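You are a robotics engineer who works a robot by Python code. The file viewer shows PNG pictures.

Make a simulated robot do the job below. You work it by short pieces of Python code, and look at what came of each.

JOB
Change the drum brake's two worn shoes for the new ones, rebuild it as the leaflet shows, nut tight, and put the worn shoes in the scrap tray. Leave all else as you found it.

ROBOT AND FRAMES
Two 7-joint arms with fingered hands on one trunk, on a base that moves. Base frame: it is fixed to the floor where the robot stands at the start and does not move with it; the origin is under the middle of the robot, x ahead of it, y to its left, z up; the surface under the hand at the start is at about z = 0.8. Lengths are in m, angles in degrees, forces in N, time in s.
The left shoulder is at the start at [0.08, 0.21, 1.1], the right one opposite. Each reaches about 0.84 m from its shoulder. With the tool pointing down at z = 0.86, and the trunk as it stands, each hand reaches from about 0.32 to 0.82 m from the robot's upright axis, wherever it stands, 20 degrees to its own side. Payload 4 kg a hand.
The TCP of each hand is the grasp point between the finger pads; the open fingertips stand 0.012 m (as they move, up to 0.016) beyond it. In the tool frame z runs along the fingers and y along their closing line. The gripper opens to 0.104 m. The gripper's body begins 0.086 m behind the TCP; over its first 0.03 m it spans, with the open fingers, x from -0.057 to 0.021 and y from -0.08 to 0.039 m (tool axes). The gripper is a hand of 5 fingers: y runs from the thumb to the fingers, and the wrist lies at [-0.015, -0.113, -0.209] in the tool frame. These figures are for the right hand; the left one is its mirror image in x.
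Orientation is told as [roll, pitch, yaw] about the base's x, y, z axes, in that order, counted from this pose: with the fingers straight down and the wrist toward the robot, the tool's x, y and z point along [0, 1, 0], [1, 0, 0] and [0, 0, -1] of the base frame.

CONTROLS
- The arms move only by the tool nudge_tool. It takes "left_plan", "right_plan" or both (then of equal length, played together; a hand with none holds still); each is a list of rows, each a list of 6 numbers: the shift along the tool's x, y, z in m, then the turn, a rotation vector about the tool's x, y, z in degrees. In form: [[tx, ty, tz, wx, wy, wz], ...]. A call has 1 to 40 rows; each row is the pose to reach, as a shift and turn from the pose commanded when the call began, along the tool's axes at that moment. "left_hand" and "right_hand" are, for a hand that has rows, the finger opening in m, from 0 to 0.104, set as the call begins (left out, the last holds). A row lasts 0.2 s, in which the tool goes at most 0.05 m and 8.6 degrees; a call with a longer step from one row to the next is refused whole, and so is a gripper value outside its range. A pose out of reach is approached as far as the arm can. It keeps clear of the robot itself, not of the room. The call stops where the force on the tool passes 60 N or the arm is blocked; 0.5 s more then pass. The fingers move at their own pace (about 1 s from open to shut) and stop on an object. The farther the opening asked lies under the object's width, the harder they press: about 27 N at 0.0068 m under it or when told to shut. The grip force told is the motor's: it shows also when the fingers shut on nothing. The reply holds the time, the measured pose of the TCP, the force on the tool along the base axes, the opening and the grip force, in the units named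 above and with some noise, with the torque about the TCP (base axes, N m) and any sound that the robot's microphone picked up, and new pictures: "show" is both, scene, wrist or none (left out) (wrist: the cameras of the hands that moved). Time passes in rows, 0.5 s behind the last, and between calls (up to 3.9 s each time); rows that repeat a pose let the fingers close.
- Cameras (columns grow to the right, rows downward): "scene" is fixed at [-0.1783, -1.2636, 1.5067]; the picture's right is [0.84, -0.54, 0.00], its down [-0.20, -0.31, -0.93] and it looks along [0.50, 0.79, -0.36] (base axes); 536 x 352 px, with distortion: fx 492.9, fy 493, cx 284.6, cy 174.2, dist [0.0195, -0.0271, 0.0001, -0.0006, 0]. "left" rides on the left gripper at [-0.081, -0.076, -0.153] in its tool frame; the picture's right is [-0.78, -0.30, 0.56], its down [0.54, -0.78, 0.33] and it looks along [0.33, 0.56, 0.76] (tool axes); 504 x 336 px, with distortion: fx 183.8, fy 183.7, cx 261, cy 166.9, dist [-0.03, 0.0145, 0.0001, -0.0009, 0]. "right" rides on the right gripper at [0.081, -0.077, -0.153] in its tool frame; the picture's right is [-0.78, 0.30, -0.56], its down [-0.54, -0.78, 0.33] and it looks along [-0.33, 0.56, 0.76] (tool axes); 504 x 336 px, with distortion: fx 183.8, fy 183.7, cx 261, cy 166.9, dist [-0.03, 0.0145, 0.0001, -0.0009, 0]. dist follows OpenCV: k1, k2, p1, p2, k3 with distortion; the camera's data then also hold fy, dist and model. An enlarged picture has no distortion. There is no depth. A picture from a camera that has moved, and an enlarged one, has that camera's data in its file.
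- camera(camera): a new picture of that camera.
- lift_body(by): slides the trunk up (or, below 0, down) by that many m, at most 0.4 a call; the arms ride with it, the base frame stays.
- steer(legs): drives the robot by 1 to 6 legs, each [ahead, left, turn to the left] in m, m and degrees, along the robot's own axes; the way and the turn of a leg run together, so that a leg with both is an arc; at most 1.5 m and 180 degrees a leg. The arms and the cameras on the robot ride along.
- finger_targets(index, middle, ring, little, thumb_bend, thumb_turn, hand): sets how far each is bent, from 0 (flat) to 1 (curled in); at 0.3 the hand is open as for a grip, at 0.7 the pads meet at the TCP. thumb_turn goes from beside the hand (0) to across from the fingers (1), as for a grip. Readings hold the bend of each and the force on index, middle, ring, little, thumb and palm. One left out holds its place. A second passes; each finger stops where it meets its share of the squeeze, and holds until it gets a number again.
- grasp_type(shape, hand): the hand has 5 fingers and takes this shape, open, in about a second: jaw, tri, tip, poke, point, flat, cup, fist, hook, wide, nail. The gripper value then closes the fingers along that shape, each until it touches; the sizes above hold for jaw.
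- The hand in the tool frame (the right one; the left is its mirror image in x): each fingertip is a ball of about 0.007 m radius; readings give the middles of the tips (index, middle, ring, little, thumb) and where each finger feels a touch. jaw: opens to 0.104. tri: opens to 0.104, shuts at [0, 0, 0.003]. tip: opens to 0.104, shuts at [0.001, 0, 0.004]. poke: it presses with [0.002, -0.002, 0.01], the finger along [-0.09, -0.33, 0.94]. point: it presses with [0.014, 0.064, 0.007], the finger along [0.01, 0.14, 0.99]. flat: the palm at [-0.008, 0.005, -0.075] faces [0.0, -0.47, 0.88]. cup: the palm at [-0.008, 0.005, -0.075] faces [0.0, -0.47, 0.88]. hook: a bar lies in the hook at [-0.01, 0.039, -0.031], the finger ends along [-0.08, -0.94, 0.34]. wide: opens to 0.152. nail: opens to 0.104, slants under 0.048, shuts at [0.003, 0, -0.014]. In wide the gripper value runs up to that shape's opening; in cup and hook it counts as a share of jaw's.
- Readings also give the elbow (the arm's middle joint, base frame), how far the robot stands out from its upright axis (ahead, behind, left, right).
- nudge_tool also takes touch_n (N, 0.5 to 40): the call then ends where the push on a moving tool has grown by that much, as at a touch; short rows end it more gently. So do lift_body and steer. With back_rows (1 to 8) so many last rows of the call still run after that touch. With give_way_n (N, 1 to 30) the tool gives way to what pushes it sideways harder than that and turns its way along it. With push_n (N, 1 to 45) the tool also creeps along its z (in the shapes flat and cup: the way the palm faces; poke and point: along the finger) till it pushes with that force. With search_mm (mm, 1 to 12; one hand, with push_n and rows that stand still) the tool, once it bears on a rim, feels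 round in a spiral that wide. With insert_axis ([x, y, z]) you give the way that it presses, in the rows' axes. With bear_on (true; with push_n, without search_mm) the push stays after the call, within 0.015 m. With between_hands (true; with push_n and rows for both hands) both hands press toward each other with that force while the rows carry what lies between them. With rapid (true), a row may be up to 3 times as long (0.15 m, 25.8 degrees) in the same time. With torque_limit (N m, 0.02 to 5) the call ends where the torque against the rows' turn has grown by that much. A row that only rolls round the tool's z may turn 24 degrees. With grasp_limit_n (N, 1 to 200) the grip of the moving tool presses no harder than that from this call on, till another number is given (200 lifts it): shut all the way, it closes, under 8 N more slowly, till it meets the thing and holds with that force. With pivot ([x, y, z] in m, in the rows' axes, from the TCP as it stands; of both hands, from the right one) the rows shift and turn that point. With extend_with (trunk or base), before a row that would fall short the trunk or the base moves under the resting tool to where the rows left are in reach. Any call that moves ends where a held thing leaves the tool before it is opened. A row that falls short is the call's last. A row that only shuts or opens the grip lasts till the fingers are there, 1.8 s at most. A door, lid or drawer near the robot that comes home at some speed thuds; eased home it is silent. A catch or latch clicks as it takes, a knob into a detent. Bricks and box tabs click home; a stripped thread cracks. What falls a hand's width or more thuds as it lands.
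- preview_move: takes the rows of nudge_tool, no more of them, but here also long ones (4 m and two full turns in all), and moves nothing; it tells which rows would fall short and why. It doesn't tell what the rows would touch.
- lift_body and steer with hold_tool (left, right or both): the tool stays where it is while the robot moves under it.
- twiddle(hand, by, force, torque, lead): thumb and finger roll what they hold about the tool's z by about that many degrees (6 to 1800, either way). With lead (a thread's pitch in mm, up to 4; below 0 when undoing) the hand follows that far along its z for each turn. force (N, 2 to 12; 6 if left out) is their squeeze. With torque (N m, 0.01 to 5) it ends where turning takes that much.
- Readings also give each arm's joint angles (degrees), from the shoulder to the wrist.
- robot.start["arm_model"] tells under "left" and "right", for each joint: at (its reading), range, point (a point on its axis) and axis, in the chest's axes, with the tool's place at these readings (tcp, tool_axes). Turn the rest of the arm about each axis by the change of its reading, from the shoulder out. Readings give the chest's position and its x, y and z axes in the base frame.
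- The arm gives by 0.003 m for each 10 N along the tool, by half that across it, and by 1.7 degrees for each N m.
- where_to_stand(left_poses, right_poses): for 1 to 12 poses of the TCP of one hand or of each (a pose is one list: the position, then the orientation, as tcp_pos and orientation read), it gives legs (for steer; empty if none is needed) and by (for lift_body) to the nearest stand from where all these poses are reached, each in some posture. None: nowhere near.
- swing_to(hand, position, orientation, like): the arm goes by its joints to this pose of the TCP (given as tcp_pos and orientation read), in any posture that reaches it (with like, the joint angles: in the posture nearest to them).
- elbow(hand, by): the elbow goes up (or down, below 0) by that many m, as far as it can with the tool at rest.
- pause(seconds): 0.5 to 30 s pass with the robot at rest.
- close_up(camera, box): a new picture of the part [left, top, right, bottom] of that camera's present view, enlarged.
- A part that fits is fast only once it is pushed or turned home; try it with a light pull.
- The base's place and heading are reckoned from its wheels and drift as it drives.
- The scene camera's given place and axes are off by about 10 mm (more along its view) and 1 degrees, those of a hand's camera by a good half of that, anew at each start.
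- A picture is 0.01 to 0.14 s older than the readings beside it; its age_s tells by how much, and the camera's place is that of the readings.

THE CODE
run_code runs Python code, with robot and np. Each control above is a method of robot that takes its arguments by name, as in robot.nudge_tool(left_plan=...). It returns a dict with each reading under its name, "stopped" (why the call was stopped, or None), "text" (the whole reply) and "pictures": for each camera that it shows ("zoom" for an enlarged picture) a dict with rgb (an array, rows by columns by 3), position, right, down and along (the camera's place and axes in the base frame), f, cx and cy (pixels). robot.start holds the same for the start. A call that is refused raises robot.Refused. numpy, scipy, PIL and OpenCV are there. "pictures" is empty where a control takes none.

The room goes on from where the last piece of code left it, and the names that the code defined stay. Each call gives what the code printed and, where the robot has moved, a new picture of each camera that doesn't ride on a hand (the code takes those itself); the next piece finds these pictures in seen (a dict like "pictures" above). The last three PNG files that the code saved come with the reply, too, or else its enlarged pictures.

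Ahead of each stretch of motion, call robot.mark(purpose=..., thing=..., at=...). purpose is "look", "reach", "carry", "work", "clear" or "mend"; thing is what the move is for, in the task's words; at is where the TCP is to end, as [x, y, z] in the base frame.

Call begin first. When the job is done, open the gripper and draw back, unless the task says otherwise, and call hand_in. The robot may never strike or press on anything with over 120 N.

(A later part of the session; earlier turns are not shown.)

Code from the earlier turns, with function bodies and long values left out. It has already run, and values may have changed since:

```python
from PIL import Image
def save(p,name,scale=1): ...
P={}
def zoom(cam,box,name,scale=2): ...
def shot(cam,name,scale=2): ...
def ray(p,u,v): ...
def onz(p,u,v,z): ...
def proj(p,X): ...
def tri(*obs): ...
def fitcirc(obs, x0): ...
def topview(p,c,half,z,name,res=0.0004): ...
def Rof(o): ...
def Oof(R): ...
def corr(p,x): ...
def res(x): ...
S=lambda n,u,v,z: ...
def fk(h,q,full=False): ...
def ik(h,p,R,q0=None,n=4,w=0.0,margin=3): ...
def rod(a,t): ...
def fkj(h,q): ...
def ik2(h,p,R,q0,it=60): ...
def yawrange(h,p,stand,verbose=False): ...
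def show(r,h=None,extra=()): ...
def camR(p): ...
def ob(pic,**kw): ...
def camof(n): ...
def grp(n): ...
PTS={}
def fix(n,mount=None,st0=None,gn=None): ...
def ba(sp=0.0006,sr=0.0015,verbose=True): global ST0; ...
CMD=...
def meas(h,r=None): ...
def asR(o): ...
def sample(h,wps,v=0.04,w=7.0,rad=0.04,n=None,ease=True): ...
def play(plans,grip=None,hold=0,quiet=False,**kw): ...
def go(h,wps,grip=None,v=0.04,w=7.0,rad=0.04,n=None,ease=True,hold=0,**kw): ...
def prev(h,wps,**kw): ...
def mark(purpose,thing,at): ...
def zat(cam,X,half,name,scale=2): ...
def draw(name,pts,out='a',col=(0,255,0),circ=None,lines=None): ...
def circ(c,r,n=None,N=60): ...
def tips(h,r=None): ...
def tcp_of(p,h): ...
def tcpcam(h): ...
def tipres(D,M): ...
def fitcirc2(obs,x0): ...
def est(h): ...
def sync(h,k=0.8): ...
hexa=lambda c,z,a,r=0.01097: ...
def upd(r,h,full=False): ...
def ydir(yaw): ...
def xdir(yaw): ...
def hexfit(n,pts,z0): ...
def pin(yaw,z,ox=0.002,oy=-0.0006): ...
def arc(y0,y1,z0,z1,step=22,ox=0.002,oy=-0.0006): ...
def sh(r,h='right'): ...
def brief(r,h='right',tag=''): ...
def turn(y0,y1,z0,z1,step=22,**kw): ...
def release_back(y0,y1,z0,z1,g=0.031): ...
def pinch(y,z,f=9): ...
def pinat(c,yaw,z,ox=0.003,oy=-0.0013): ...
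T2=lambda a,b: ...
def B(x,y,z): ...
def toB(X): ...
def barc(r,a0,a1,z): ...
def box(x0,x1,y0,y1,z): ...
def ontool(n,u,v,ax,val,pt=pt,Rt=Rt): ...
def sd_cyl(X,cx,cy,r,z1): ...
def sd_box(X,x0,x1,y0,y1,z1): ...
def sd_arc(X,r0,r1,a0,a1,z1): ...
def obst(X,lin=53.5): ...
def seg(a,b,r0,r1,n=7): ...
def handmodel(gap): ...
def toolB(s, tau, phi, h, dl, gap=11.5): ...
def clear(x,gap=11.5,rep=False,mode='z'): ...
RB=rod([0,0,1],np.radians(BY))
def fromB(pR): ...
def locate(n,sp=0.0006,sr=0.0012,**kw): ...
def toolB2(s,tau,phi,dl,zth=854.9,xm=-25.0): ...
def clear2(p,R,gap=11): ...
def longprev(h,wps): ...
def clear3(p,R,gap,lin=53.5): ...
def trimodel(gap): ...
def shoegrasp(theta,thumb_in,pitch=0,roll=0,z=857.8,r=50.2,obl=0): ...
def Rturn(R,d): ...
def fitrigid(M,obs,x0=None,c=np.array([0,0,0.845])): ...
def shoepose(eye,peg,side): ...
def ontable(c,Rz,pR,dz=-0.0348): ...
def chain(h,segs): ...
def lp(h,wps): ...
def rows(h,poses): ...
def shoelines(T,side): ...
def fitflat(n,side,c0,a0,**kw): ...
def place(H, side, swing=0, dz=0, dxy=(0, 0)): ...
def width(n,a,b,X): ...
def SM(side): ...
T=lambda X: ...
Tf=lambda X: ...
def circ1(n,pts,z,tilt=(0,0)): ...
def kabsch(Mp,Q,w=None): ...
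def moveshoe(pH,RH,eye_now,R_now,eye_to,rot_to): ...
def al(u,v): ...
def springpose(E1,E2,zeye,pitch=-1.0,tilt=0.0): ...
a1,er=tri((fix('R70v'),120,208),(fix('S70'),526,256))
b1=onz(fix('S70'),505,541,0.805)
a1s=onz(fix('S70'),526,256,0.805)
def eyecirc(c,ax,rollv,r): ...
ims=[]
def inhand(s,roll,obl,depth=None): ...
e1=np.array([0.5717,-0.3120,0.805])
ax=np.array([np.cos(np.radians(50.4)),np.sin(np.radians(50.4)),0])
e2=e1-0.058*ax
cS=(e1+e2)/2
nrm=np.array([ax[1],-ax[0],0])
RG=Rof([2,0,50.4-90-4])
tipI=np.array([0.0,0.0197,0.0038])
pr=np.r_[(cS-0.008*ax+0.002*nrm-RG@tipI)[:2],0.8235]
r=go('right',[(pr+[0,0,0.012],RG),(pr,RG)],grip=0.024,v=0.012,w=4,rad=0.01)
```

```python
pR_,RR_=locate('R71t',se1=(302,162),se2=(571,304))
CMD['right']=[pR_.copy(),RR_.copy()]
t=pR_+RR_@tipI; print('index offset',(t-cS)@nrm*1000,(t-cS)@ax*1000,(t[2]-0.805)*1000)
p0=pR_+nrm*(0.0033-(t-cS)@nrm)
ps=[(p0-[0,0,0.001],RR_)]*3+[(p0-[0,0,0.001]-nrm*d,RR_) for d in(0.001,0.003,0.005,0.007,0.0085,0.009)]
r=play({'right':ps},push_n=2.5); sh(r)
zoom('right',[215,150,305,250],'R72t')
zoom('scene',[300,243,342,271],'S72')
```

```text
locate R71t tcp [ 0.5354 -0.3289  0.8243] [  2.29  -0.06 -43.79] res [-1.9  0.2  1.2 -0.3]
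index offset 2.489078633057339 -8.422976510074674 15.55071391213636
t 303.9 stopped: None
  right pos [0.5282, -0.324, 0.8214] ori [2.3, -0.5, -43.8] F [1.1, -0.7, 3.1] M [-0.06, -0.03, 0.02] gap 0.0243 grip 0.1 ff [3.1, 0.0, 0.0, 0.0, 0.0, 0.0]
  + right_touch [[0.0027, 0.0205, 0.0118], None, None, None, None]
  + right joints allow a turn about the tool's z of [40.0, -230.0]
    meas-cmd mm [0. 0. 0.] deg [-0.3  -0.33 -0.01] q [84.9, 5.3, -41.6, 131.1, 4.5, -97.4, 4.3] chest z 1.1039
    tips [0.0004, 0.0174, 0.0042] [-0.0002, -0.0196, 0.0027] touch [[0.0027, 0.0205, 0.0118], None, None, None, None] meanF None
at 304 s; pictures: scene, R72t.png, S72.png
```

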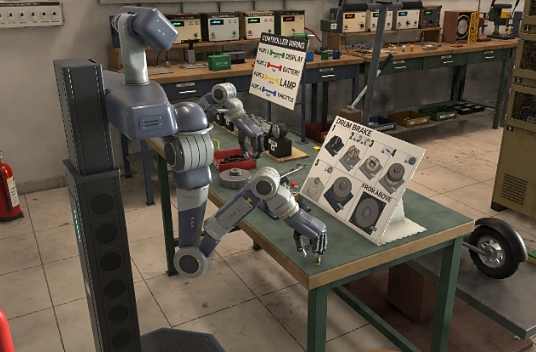

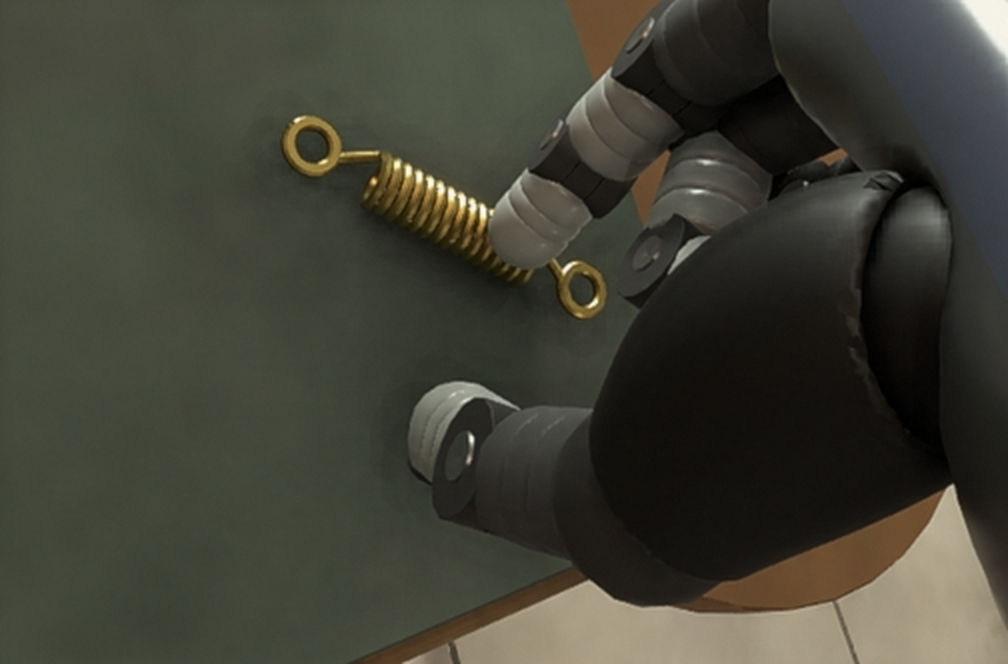

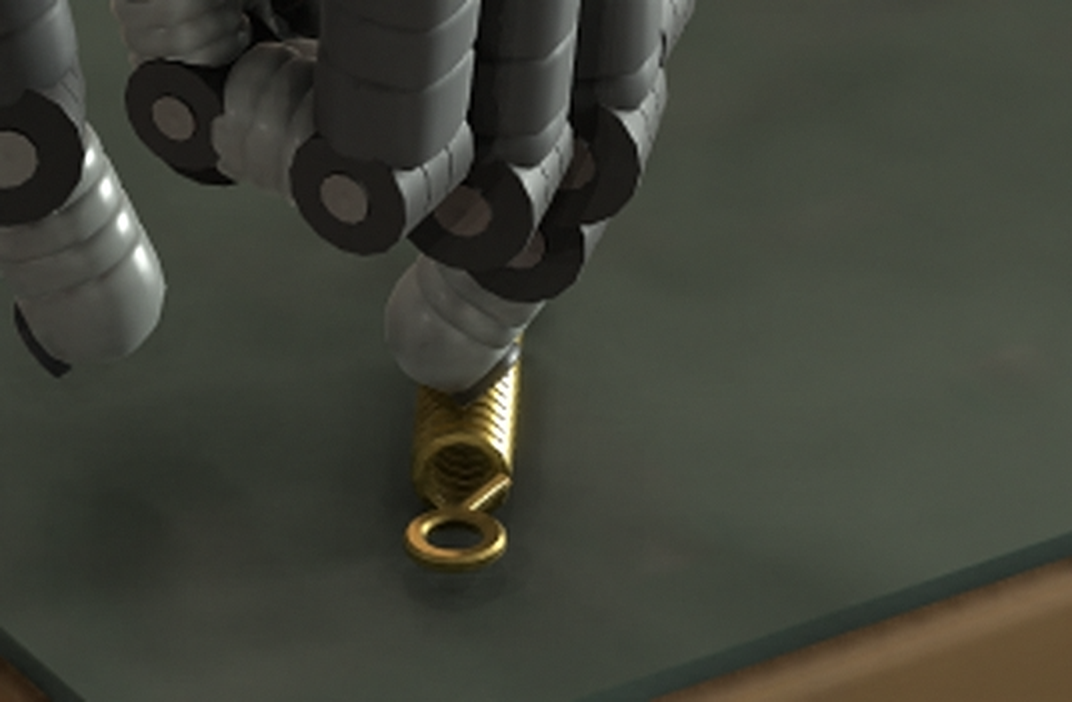

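```python
p72,R72=tcp_of(P['R72t'],'right'); print(p72,Oof(R72))
f1=onz(fix('R72t'),311,146,0.805); f2=onz(fix('R72t'),582,290,0.805); print(f1,f2,np.linalg.norm(f1-f2),onz(fix('S72'),456,536,0.805))
e1,e2=f1,f2; cS=(e1+e2)/2; ax=(e1-e2)/np.linalg.norm(e1-e2); nrm=np.array([ax[1],-ax[0],0]); aS=np.degrees(np.arctan2(ax[1],ax[0])); print(aS)
PTS['se1']=e1; PTS['se2']=e2
RG=Rof([2,0,aS-90-4])
pG=np.r_[(cS-0.0125*ax-RG@np.array([0.0003,-0.0006,0.0036]))[:2],0.8115]; print(pG)
CMD['right']=[p72-[0,0,0.0007],R72.copy()]
mark('mend','spring (pick it up again)',pG)
ps=[(p72+[0,0,0.003],R72),(p72+(pG-p72)*[0.25,0.25,0]+[0,0,0.005],R72),(p72+(pG-p72)*[0.7,0.7,0]+[0,0,0.003],RG),(pG+[0,0,0.007],RG),(pG+[0,0,0.0035],RG)]
r=play({'right':ps}); sh(r)
zoom('right',[215,150,305,250],'R73t')
zoom('scene',[300,243,342,271],'S73')
```

```text
[ 0.5285 -0.3241  0.8219] [  2.2804  -0.4539 -43.7625]
[ 0.5666 -0.309   0.805 ] [ 0.5296 -0.3535  0.805 ] 0.05793464790408979 [ 0.5305 -0.3538  0.805 ]
50.23448550892923
[ 0.5403 -0.3416  0.8115]
t 305.2 stopped: None
  right pos [0.541, -0.3399, 0.8141] ori [2.1, 0.3, -43.6] F [-0.9, 0.1, 0.1] M [-0.01, 0.01, 0.06] gap 0.0244 grip 0.0 ff [0.0, 0.1, 0.0, 0.0, 0.1, 0.1]
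  + right joints allow a turn about the tool's z of [40.0, -230.0]
    meas-cmd mm [ 0.7  1.7 -0.9] deg [0.28 0.15 0.17] q [84.0, 9.0, -40.8, 126.4, 6.4, -96.1, 5.5] chest z 1.1039
    tips [-0.0006, 0.0185, 0.0039] [-0.0002, -0.0196, 0.0027] touch None meanF None
at 305 s; pictures: scene, R73t.png, S73.png
```

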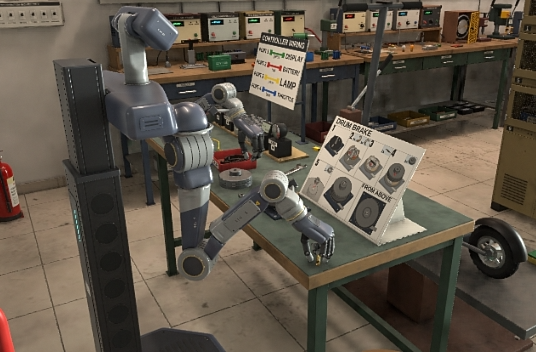

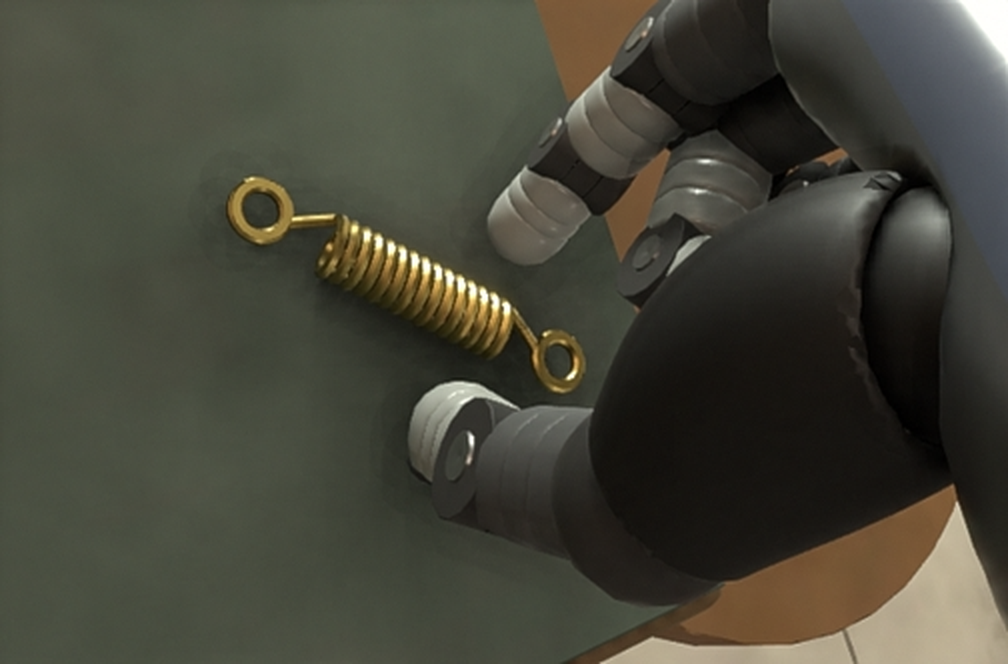

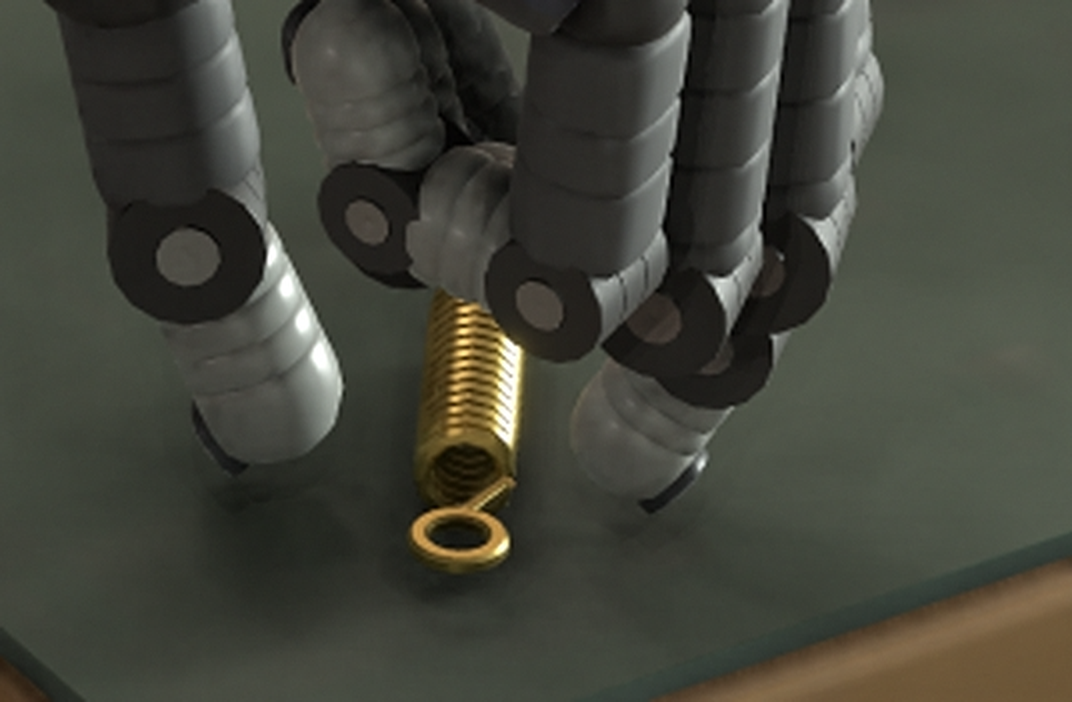

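```python
p73,R73=tcp_of(P['R73t'],'right'); print(p73,Oof(R73))
f1=onz(fix('R73t'),260,210,0.805); f2=onz(fix('R73t'),559,361,0.805); print(f1,f2,np.linalg.norm(f1-f2),onz(fix('S73'),460,535,0.805))
k=0.058/np.linalg.norm(f1-f2); cam=np.array(fix('R73t')['position']); f1=cam+(f1-cam)*k; f2=cam+(f2-cam)*k; print(f1,f2)
cS=(f1+f2)/2; ax=(f1-f2)/np.linalg.norm(f1-f2); nrm=np.array([ax[1],-ax[0],0])
pG=np.r_[(cS-0.0125*ax-R73@np.array([0.0003,-0.0006,0.0036]))[:2],p73[2]-0.002]; print(pG-p73)
CMD['right']=[p73.copy(),R73.copy()]
r=play({'right':[(pG,R73)]*4},push_n=3); sh(r)
r=play({'right':[tuple(CMD['right'])]*2},{'right':0.0},push_n=3,grasp_limit_n=6); sh(r)
zoom('right',[215,150,305,250],'R74t')
zoom('scene',[300,243,342,271],'S74')
```

```text
[ 0.5412 -0.3415  0.8149] [  2.0467   0.266  -43.7464]
[ 0.5687 -0.3103  0.805 ] [ 0.5314 -0.355   0.805 ] 0.05816952159662168 [ 0.531  -0.3539  0.805 ]
[ 0.5686 -0.31    0.8055] [ 0.5315 -0.3546  0.8055]
[ 0.001  -0.0012 -0.002 ]
t 306.3 stopped: None
  right pos [0.5419, -0.3401, 0.8119] ori [2.2, 0.1, -43.6] F [0.1, 0.5, 4.7] M [0.05, 0.01, 0.03] gap 0.0253 grip 0.1 ff [1.8, 0.0, 0.1, 0.1, 2.0, 0.1]
  + left_mean force [-0.29, -0.04, -0.01]
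  + right_mean force [0.15, 0.23, 3.2]
  + right_touch [[0.0027, 0.0196, 0.0116], None, None, None, [0.0028, -0.0238, 0.0119]]
  + right joints allow a turn about the tool's z of [50.0, -230.0]
    meas-cmd mm [0. 0. 0.] deg [-0.   -0.23  0.15] q [84.0, 8.3, -40.8, 125.9, 6.0, -95.0, 5.2] chest z 1.1042
    tips [0.0004, 0.0176, 0.005] [-0.0002, -0.0196, 0.0027] touch [[0.0027, 0.0196, 0.0116], None, None, None, [0.0028, -0.0238, 0.0119]] meanF [0.15, 0.23, 3.2]
t 307.2 stopped: None
  right pos [0.5408, -0.3412, 0.8125] ori [2.0, 0.3, -43.7] F [0.0, 0.9, 3.0] M [0.04, 0.02, 0.04] gap 0.0068 grip 0.4 ff [1.7, 0.1, 0.1, 0.0, 2.8, 0.1]
  + left_mean force [0.01, -0.07, 0.03]
  + right_mean force [-0.48, 0.26, 4.18]
  + right_touch [[0.0021, 0.0103, 0.0096], None, None, None, [0.0034, -0.0132, 0.0095]]
  + right joints allow a turn about the tool's z of [50.0, -230.0]
    meas-cmd mm [0. 0. 0.] deg [-0.01  0.06  0.05] q [84.0, 8.6, -40.7, 126.0, 6.2, -95.5, 5.3] chest z 1.1042
    tips [0.001, 0.0104, 0.0039] [0.0003, -0.013, 0.0039] touch [[0.0021, 0.0103, 0.0096], None, None, None, [0.0034, -0.0132, 0.0095]] meanF [-0.48, 0.26, 4.18]
at 307 s; pictures: scene, R74t.png, S74.png
```

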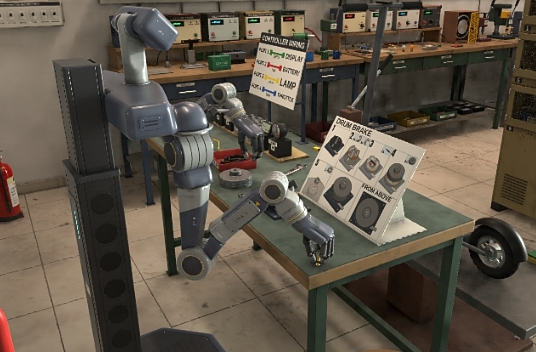

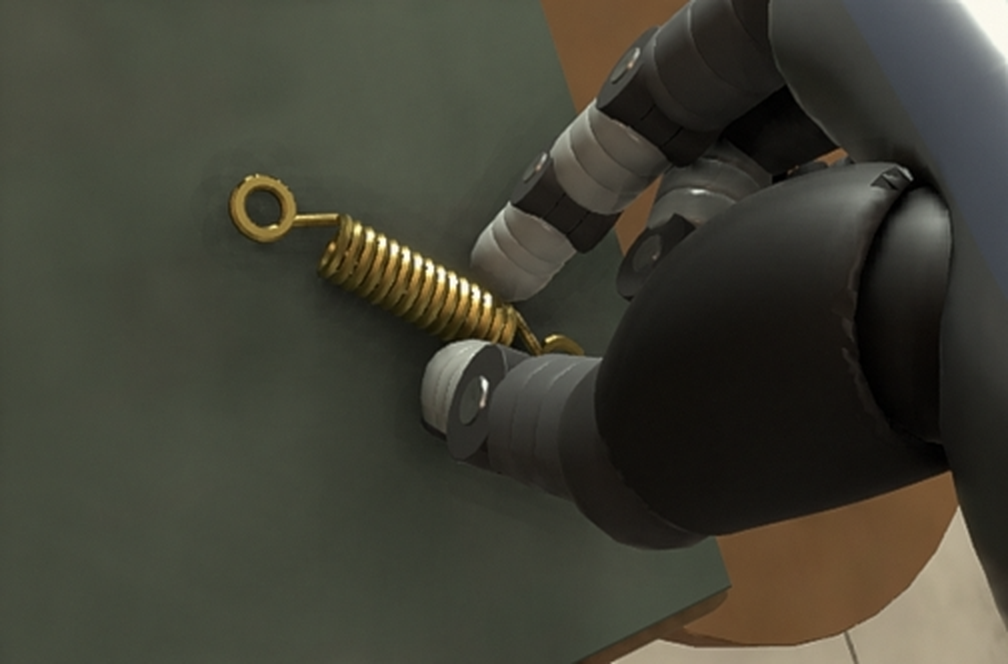

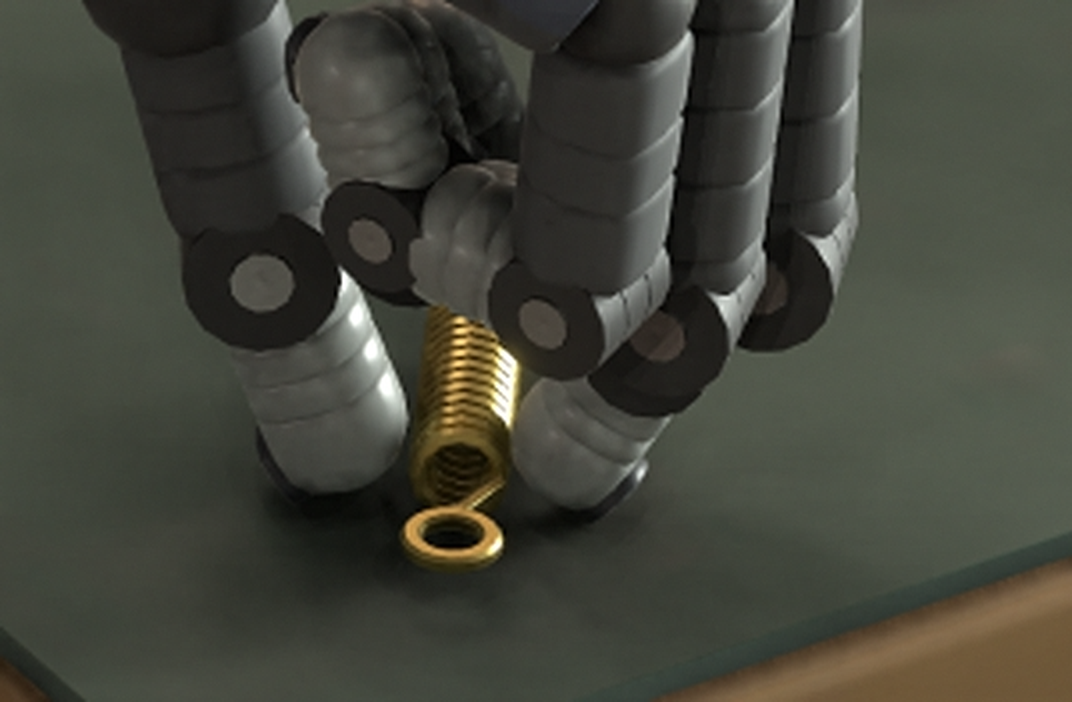

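```python
r=robot.camera(camera='right'); print(r['text'][:1500])
zoom('right',[215,150,305,250],'R75t')
zoom('scene',[300,243,342,271],'S75')
```

```text
taken
at 307 s; pictures: R75t.png, S75.png
```

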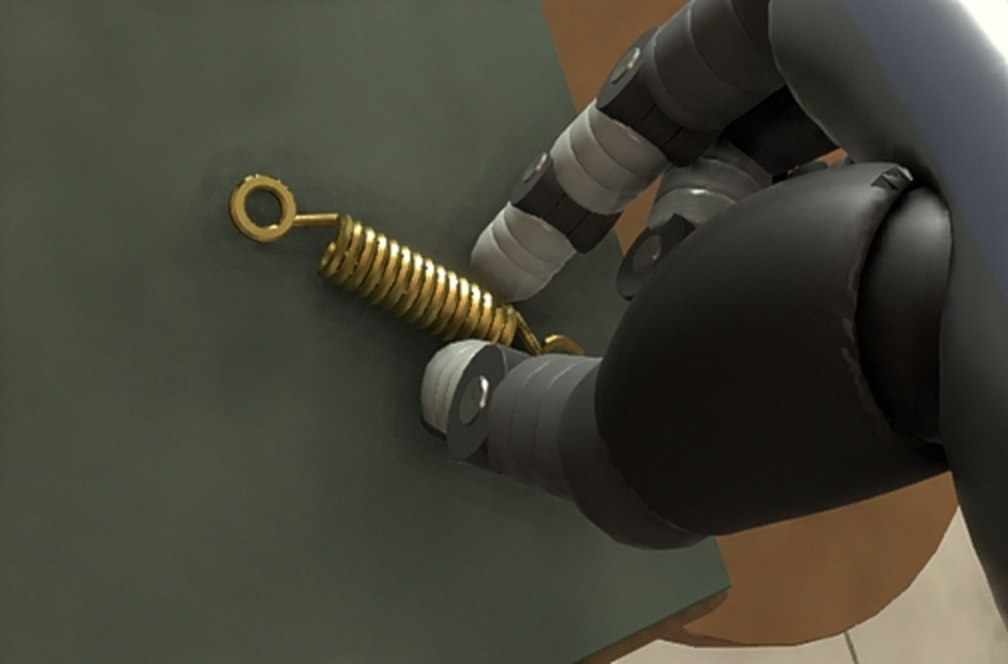

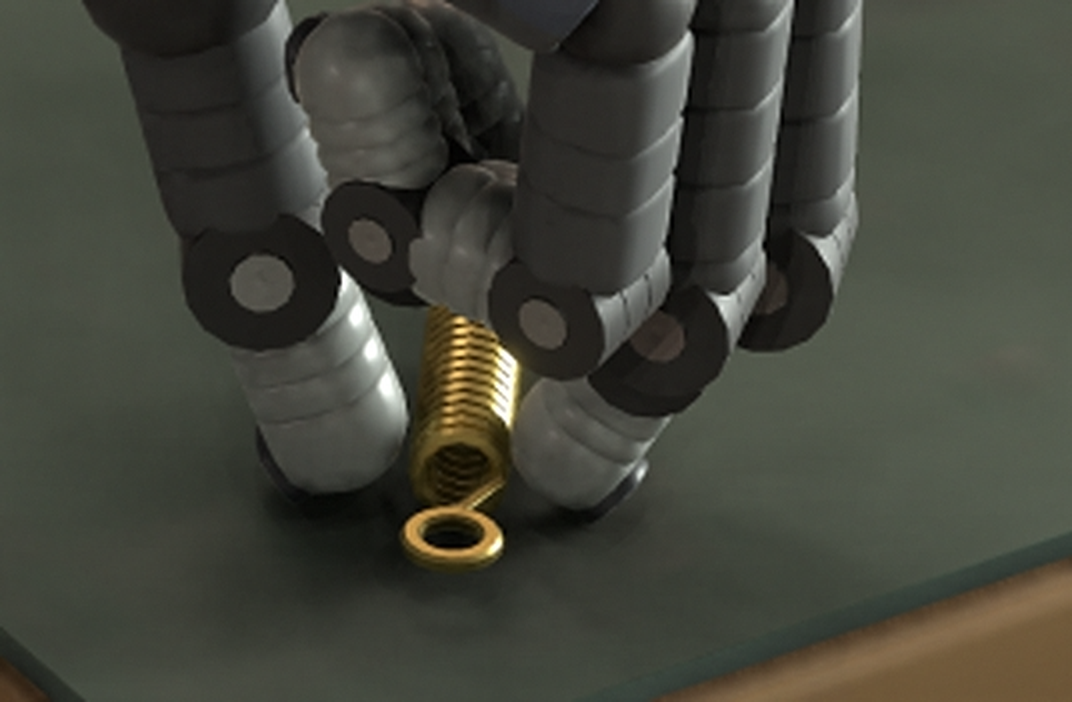

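```python
r=robot.pause(seconds=0.6); upd(r,'right'); sh(r)
zoom('right',[215,150,305,250],'R75t')
zoom('scene',[300,243,342,271],'S75')
```

```text
t 307.8 stopped: None
  right pos [0.5419, -0.3401, 0.8122] ori [2.1, 0.1, -43.6] F [0.8, 0.4, 4.4] M [-0.03, -0.02, 0.03] gap 0.0058 grip 5.6 ff [7.0, 0.0, 0.1, 0.0, 5.9, 0.0]
  + left_mean force [-0.01, -0.25, -0.08]
  + right_mean force [-0.12, 0.15, 3.97]
  + right_touch [[0.0004, 0.0071, 0.007], None, None, None, [0.0, -0.0049, 0.0037]]
    tips [0.0012, 0.0104, 0.0038] [0.0001, -0.0115, 0.003] touch [[0.0004, 0.0071, 0.007], None, None, None, [0.0, -0.0049, 0.0037]] meanF [-0.12, 0.15, 3.97]
at 308 s; pictures: scene, R75t.png, S75.png
```

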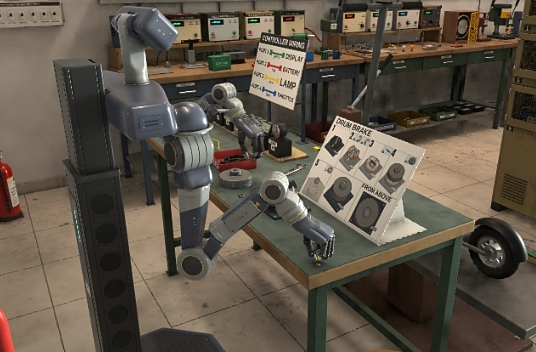

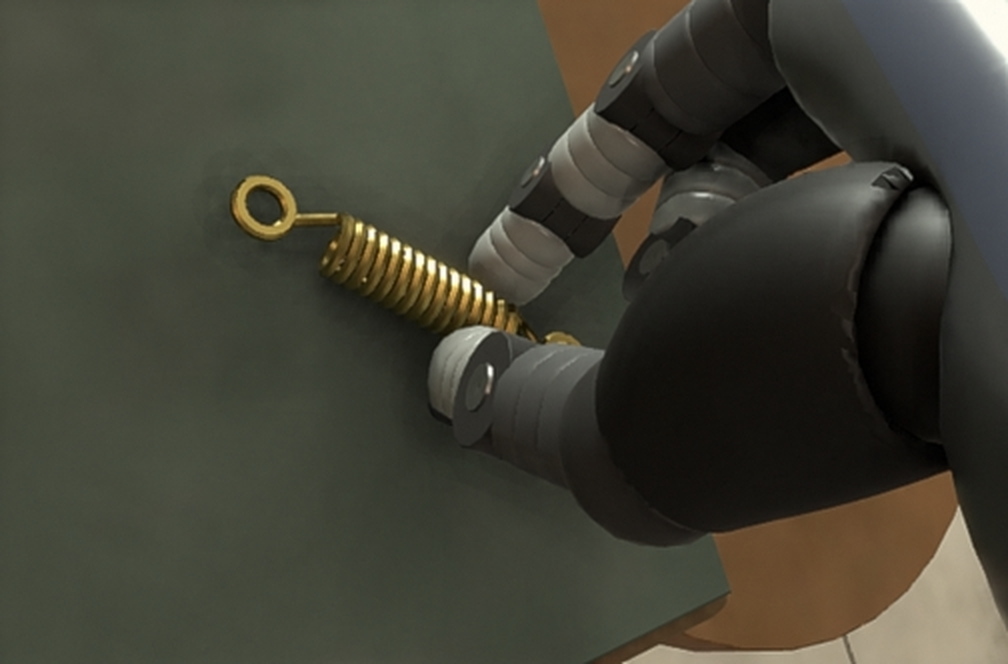

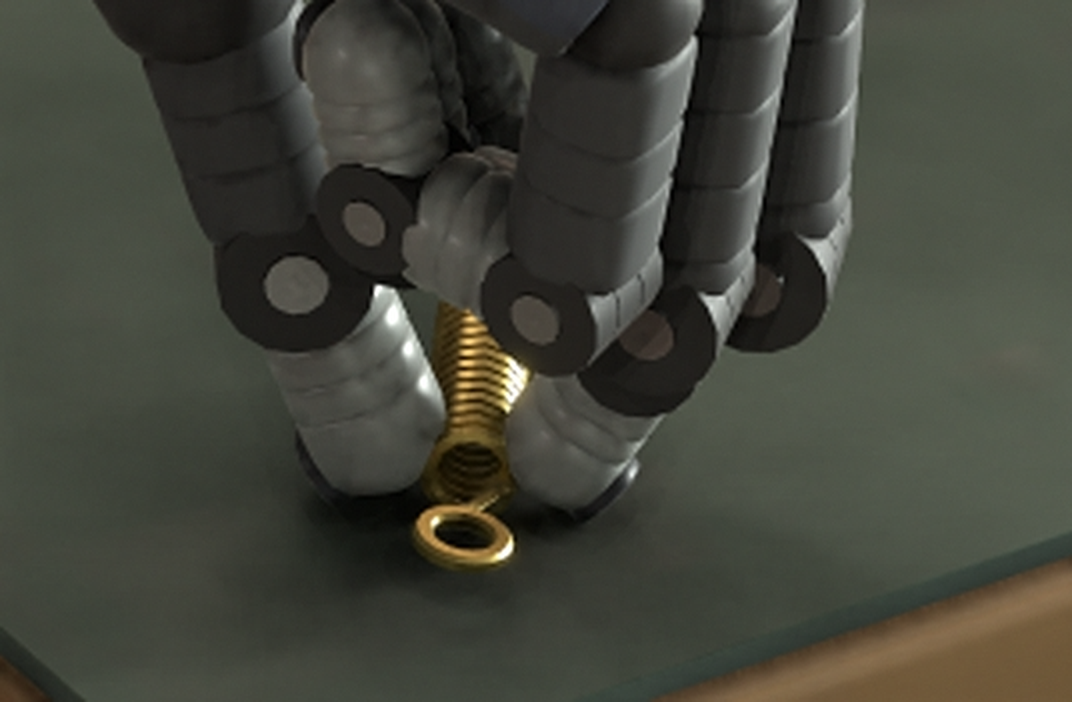

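```python
p75,R75=tcp_of(P['R75t'],'right'); print(p75,Oof(R75))
CMD['right']=[p75-[0,0,0.001],R75.copy()]
r=play({'right':[(p75+[0,0,z],R75) for z in(0.0,0.002,0.006,0.012)]}); sh(r)
zoom('right',[215,150,305,250],'R76t')
zoom('scene',[300,240,342,268],'S76')
```

```text
[ 0.5411 -0.3416  0.8128] [  2.1347   0.1105 -43.8005]
t 309.4 stopped: stopped in row 4 (right hand): the held thing left the tool; the commanded pose is now the measured one
  right pos [0.5423, -0.3407, 0.8247] ori [2.1, 0.3, -43.8] F [-0.9, -0.1, 0.5] M [0.02, -0.02, 0.01] gap 0.0003 grip 6.5 ff [0.0, 0.1, 0.1, 0.0, 0.1, 0.0]
  + right joints allow a turn about the tool's z of [40.0, -230.0]
  + stopped in row 4 (right hand) the held thing left the tool; the commanded pose is now the measured one
    meas-cmd mm [0. 0. 0.] deg [0.11 0.16 0.  ] q [82.9, 11.6, -40.4, 126.6, 7.4, -98.3, 7.4] chest z 1.1042
    tips [0.0024, 0.0044, 0.0036] [-0.0006, -0.006, 0.0028] touch None meanF None
at 309 s; pictures: scene, R76t.png, S76.png
```

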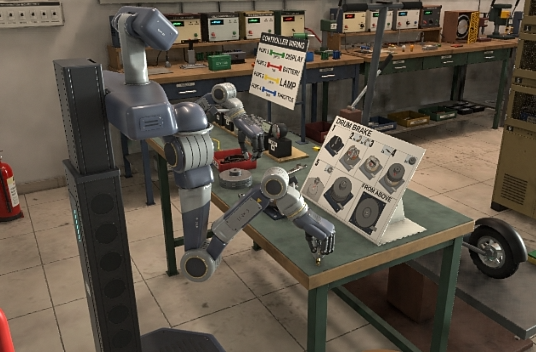

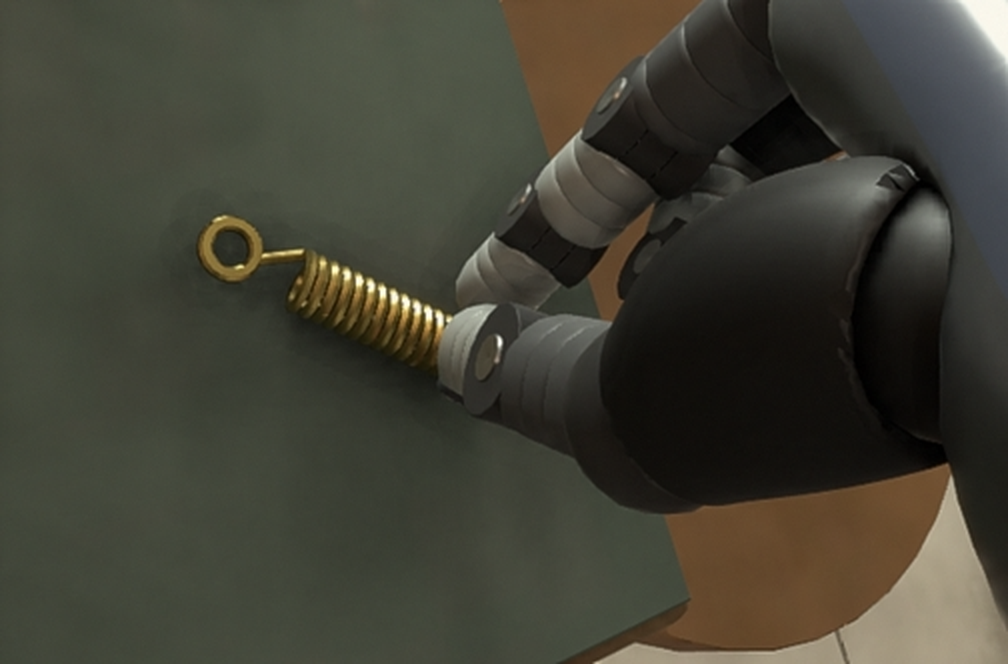

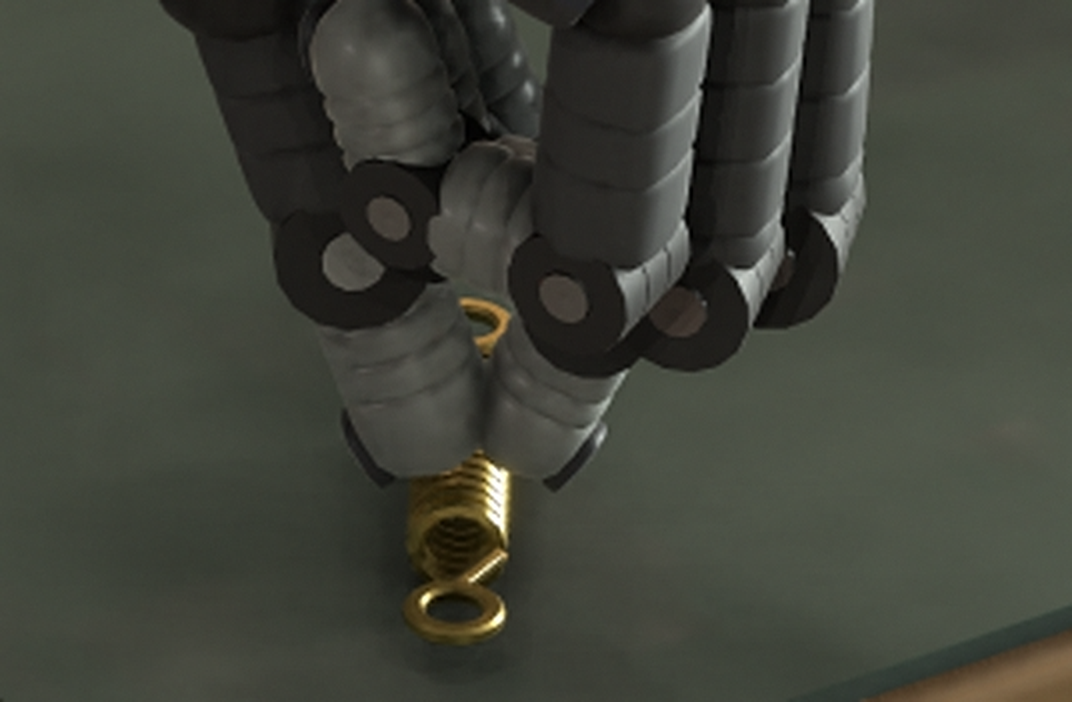

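```python
p76,R76=tcp_of(P['R76t'],'right'); print(p76,Oof(R76))
f1=onz(fix('R76t'),230,248,0.8053); s2=onz(fix('S76'),455,607,0.805)
print(f1,s2,np.linalg.norm(f1-s2))
mark('mend','spring (pick it up again)',p76-[0,0,0.03])
r=robot.grasp_type(shape='nail',hand='right'); upd(r,'right'); sh(r)
zoom('right',[205,140,315,260],'R77t')
for n in ('S9','S10','S11','S12','S13','S14','S15','S16','S17','S18','S19'):
    pass
print([n for n in P if n[0]=='S'])
```

```text
[ 0.5425 -0.3404  0.8236] [  2.0465   0.285  -43.7229]
[ 0.5668 -0.3063  0.8053] [ 0.5309 -0.3531  0.805 ] 0.059018483574275936
t 310.3 stopped: None
  right pos [0.5422, -0.3407, 0.8247] ori [2.0, 0.3, -43.8] F [-0.8, 0.8, -0.5] M [0.01, 0.0, 0.02] gap 0.0943 grip 0.0 ff [0.0, 0.1, 0.1, 0.1, 0.1, 0.0]
    tips [-0.0001, 0.054, 0.0035] [-0.0006, -0.0567, 0.001] touch None meanF None
['S0', 'S0t', 'S0n', 'S0s', 'S0f', 'S1', 'S_tmp', 'S2', 'S8n', 'S8m', 'S9n', 'S10n', 'S11n', 'S12n', 'S14n', 'S15n0', 'S15n1', 'S15n2', 'S15n3', 'S16n0', 'S16n1', 'S16n2', 'S16n', 'S17n', 'S18n', 'S25h', 'S26h', 'S27h', 'S36', 'S43', 'S45', 'S45b', 'S50', 'S60', 'S64', 'S65', 'S67', 'S68', 'S69', 'S70', 'S71', 'S72', 'S73', 'S74', 'S75', 'S76']
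at 311 s; pictures: scene, R77t.png
```

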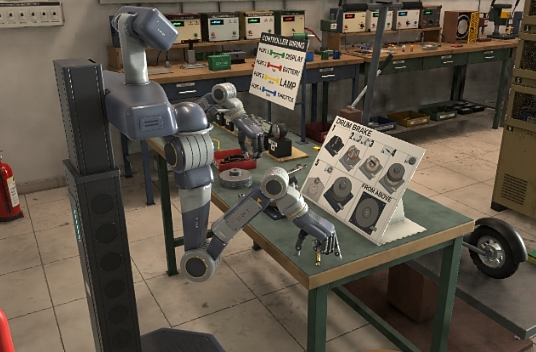

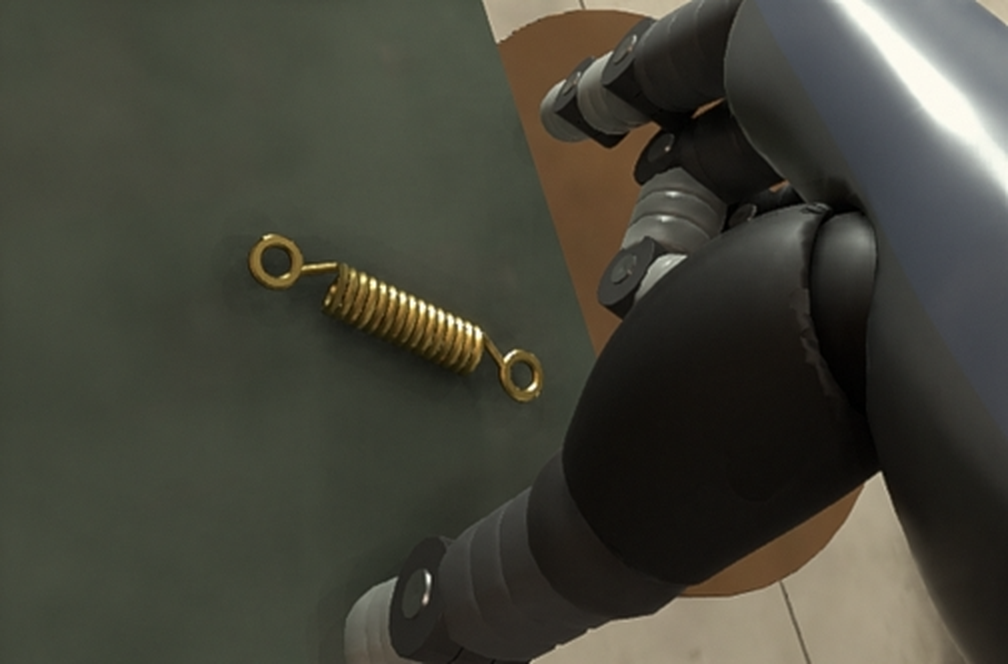

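```python
p77,R77=tcp_of(P['R77t'],'right')
f1=onz(fix('R77t'),275,262,0.8053); f2=onz(fix('R77t'),521,376,0.8053); print(p77,f1,f2,np.linalg.norm(f1-f2))
cS=(f1+f2)/2; ax=(f1-f2)/np.linalg.norm(f1-f2); nrm=np.array([ax[1],-ax[0],0]); aS=np.degrees(np.arctan2(ax[1],ax[0])); print(aS)
RG=Rof([2,0,aS-90-6])
NC=np.array([0.003,-0.001,-0.013])
pG=np.r_[(cS-0.012*ax-RG@NC)[:2],0.793]; print(pG)
CMD['right']=[p77.copy(),R77.copy()]
ps=[(p77+(pG-p77)*[k,k,0]-[0,0,dz],R) for k,dz,R in((0.3,0,R77),(0.7,0,RG),(1,0.001,RG),(1,0.004,RG),(1,0.012,RG),(1,0.021,RG),(1,0.026,RG))]
r=play({'right':ps},{'right':0.022}); sh(r)
zoom('right',[215,150,305,250],'R78t')
zoom('scene',[298,236,346,268],'S78')
```

```text
[ 0.5425 -0.3404  0.8237] [ 0.5668 -0.3062  0.8053] [ 0.5308 -0.3513  0.8053] 0.05770472272844288
51.45895482082754
[ 0.5402 -0.3406  0.793 ]
t 316.4 stopped: None
  right pos [0.5398, -0.3427, 0.7972] ori [2.1, -0.1, -44.7] F [0.5, 0.0, -0.6] M [0.02, -0.01, 0.0] gap 0.0215 grip 0.0 ff [0.0, 0.0, 0.0, 0.0, 0.0, 0.0]
  + right joints allow a turn about the tool's z of [50.0, -230.0]
    meas-cmd mm [-0.4 -2.1 -0.5] deg [ 0.   -0.14 -0.16] q [84.1, 4.3, -39.9, 125.3, 3.7, -91.3, 3.4] chest z 1.1042
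    tips [0.0032, 0.0185, -0.0133] [0.0023, -0.019, -0.0149] touch None meanF None
at 316 s; pictures: scene, R78t.png, S78.png
```

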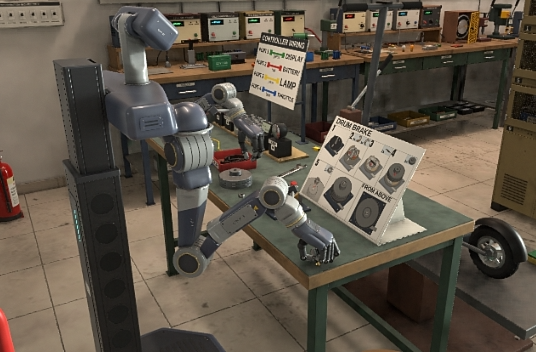

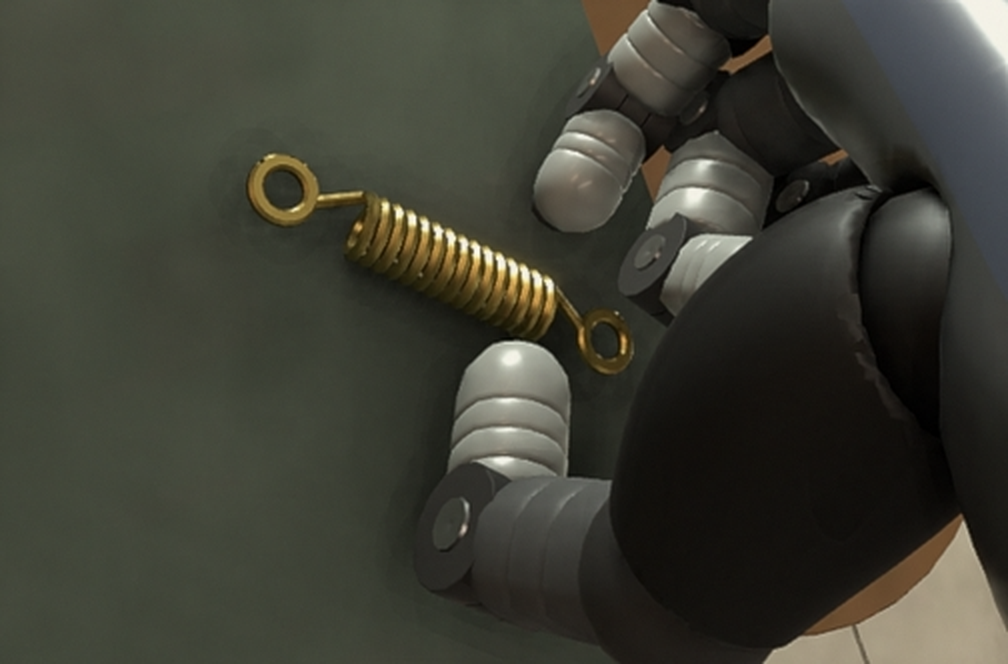

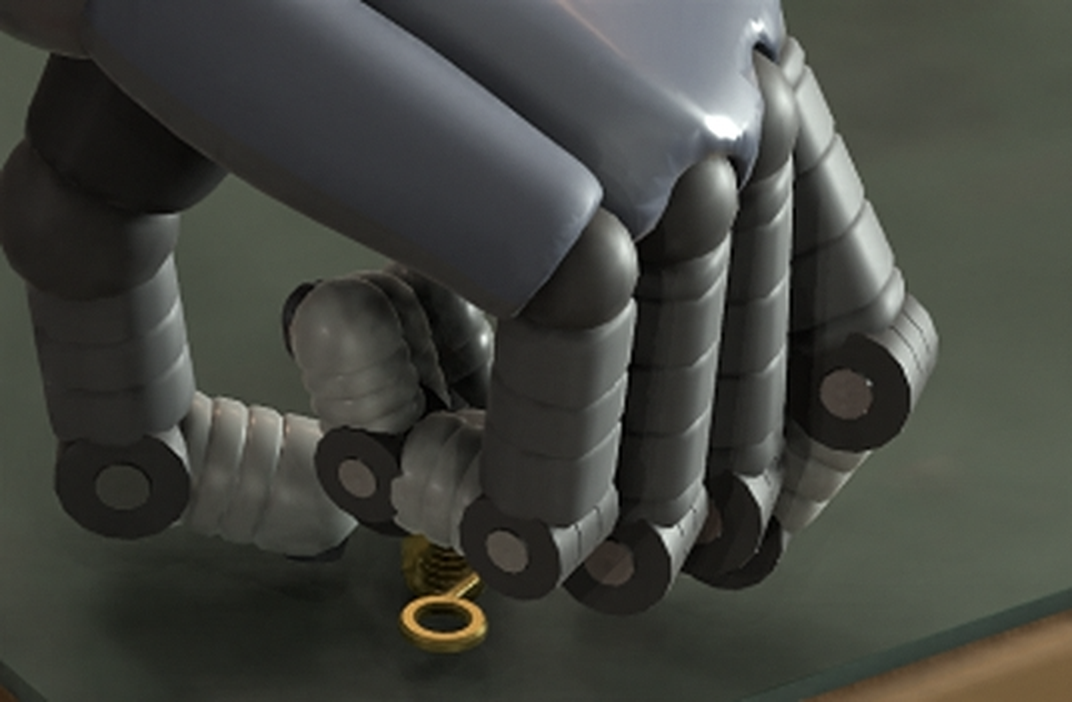

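```python
p78,R78=tcp_of(P['R78t'],'right')
def tw(x): return p78+R78@(np.array(x)/1000)
def totool(X): return (R78.T@(X-p78)*1000).round(1)
def onx(n,u,v,x):
    o,d=ray(fix(n),u,v); a=R78[:,0]; t=((p78+a*x/1000-o)@a)/(d@a); return totool(o+d*t)
print('thumb IP pin',onx('S78',123,487,-7),'R',[onx('R78t',451,523,x) for x in(8,10,12)])
print('index PIP pin',onx('S78',847,397,-3),'index DIP',onx('S78',740,545,-3),'R',[onx('R78t',596,79,x) for x in(8,10,12)])
print('middle DIP pin R',[onx('R78t',650,248,x) for x in(-2,-4)])
print('spring eye in S',onx('S78',443,620,-14))
f1=onz(fix('R78t'),283,189,0.8053); f2=onz(fix('R78t'),606,342,0.8053); print(totool(f1),totool(f2),np.linalg.norm(f1-f2))
def balls(n,L,out):
    p=fix(n); ls=[]
    for c,r in L:
        X=tw(c); ls.append(circ(X,r/1000,X-np.array(p['position'])))
    draw(n,[],out,lines=ls)
L=[((3.2,18.5,-13.3),6.7),((3.5,33,-19),6.9),((5,50,-38),7.7),((2.3,-19.5,-14.5),8.2),((1,-44,-19),8.7)]
balls('S78',L,'a'); balls('R78t',L,'b')
```

```text
thumb IP pin [ -7.  -38.2 -17.2] R [array([  8. , -40.1, -19.2]), array([ 10. , -41.3, -23. ]), array([ 12. , -42.5, -26.7])]
index PIP pin [ -3.   48.4 -37.7] index DIP [ -3.   36.3 -15.4] R [array([  8. ,  35.7, -17.5]), array([ 10. ,  32.4, -21.3]), array([ 12. ,  29.1, -25.2])]
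middle DIP pin R [array([ -2. ,   4.4, -31.1]), array([ -4. ,   6.5, -28. ])]
spring eye in S [-14.    2.   -7.7]
[43.7 -5.4 -5.8] [-14.    0.7  -7.9] 0.058007092220833265
at 316 s; pictures: a.png, b.png
```

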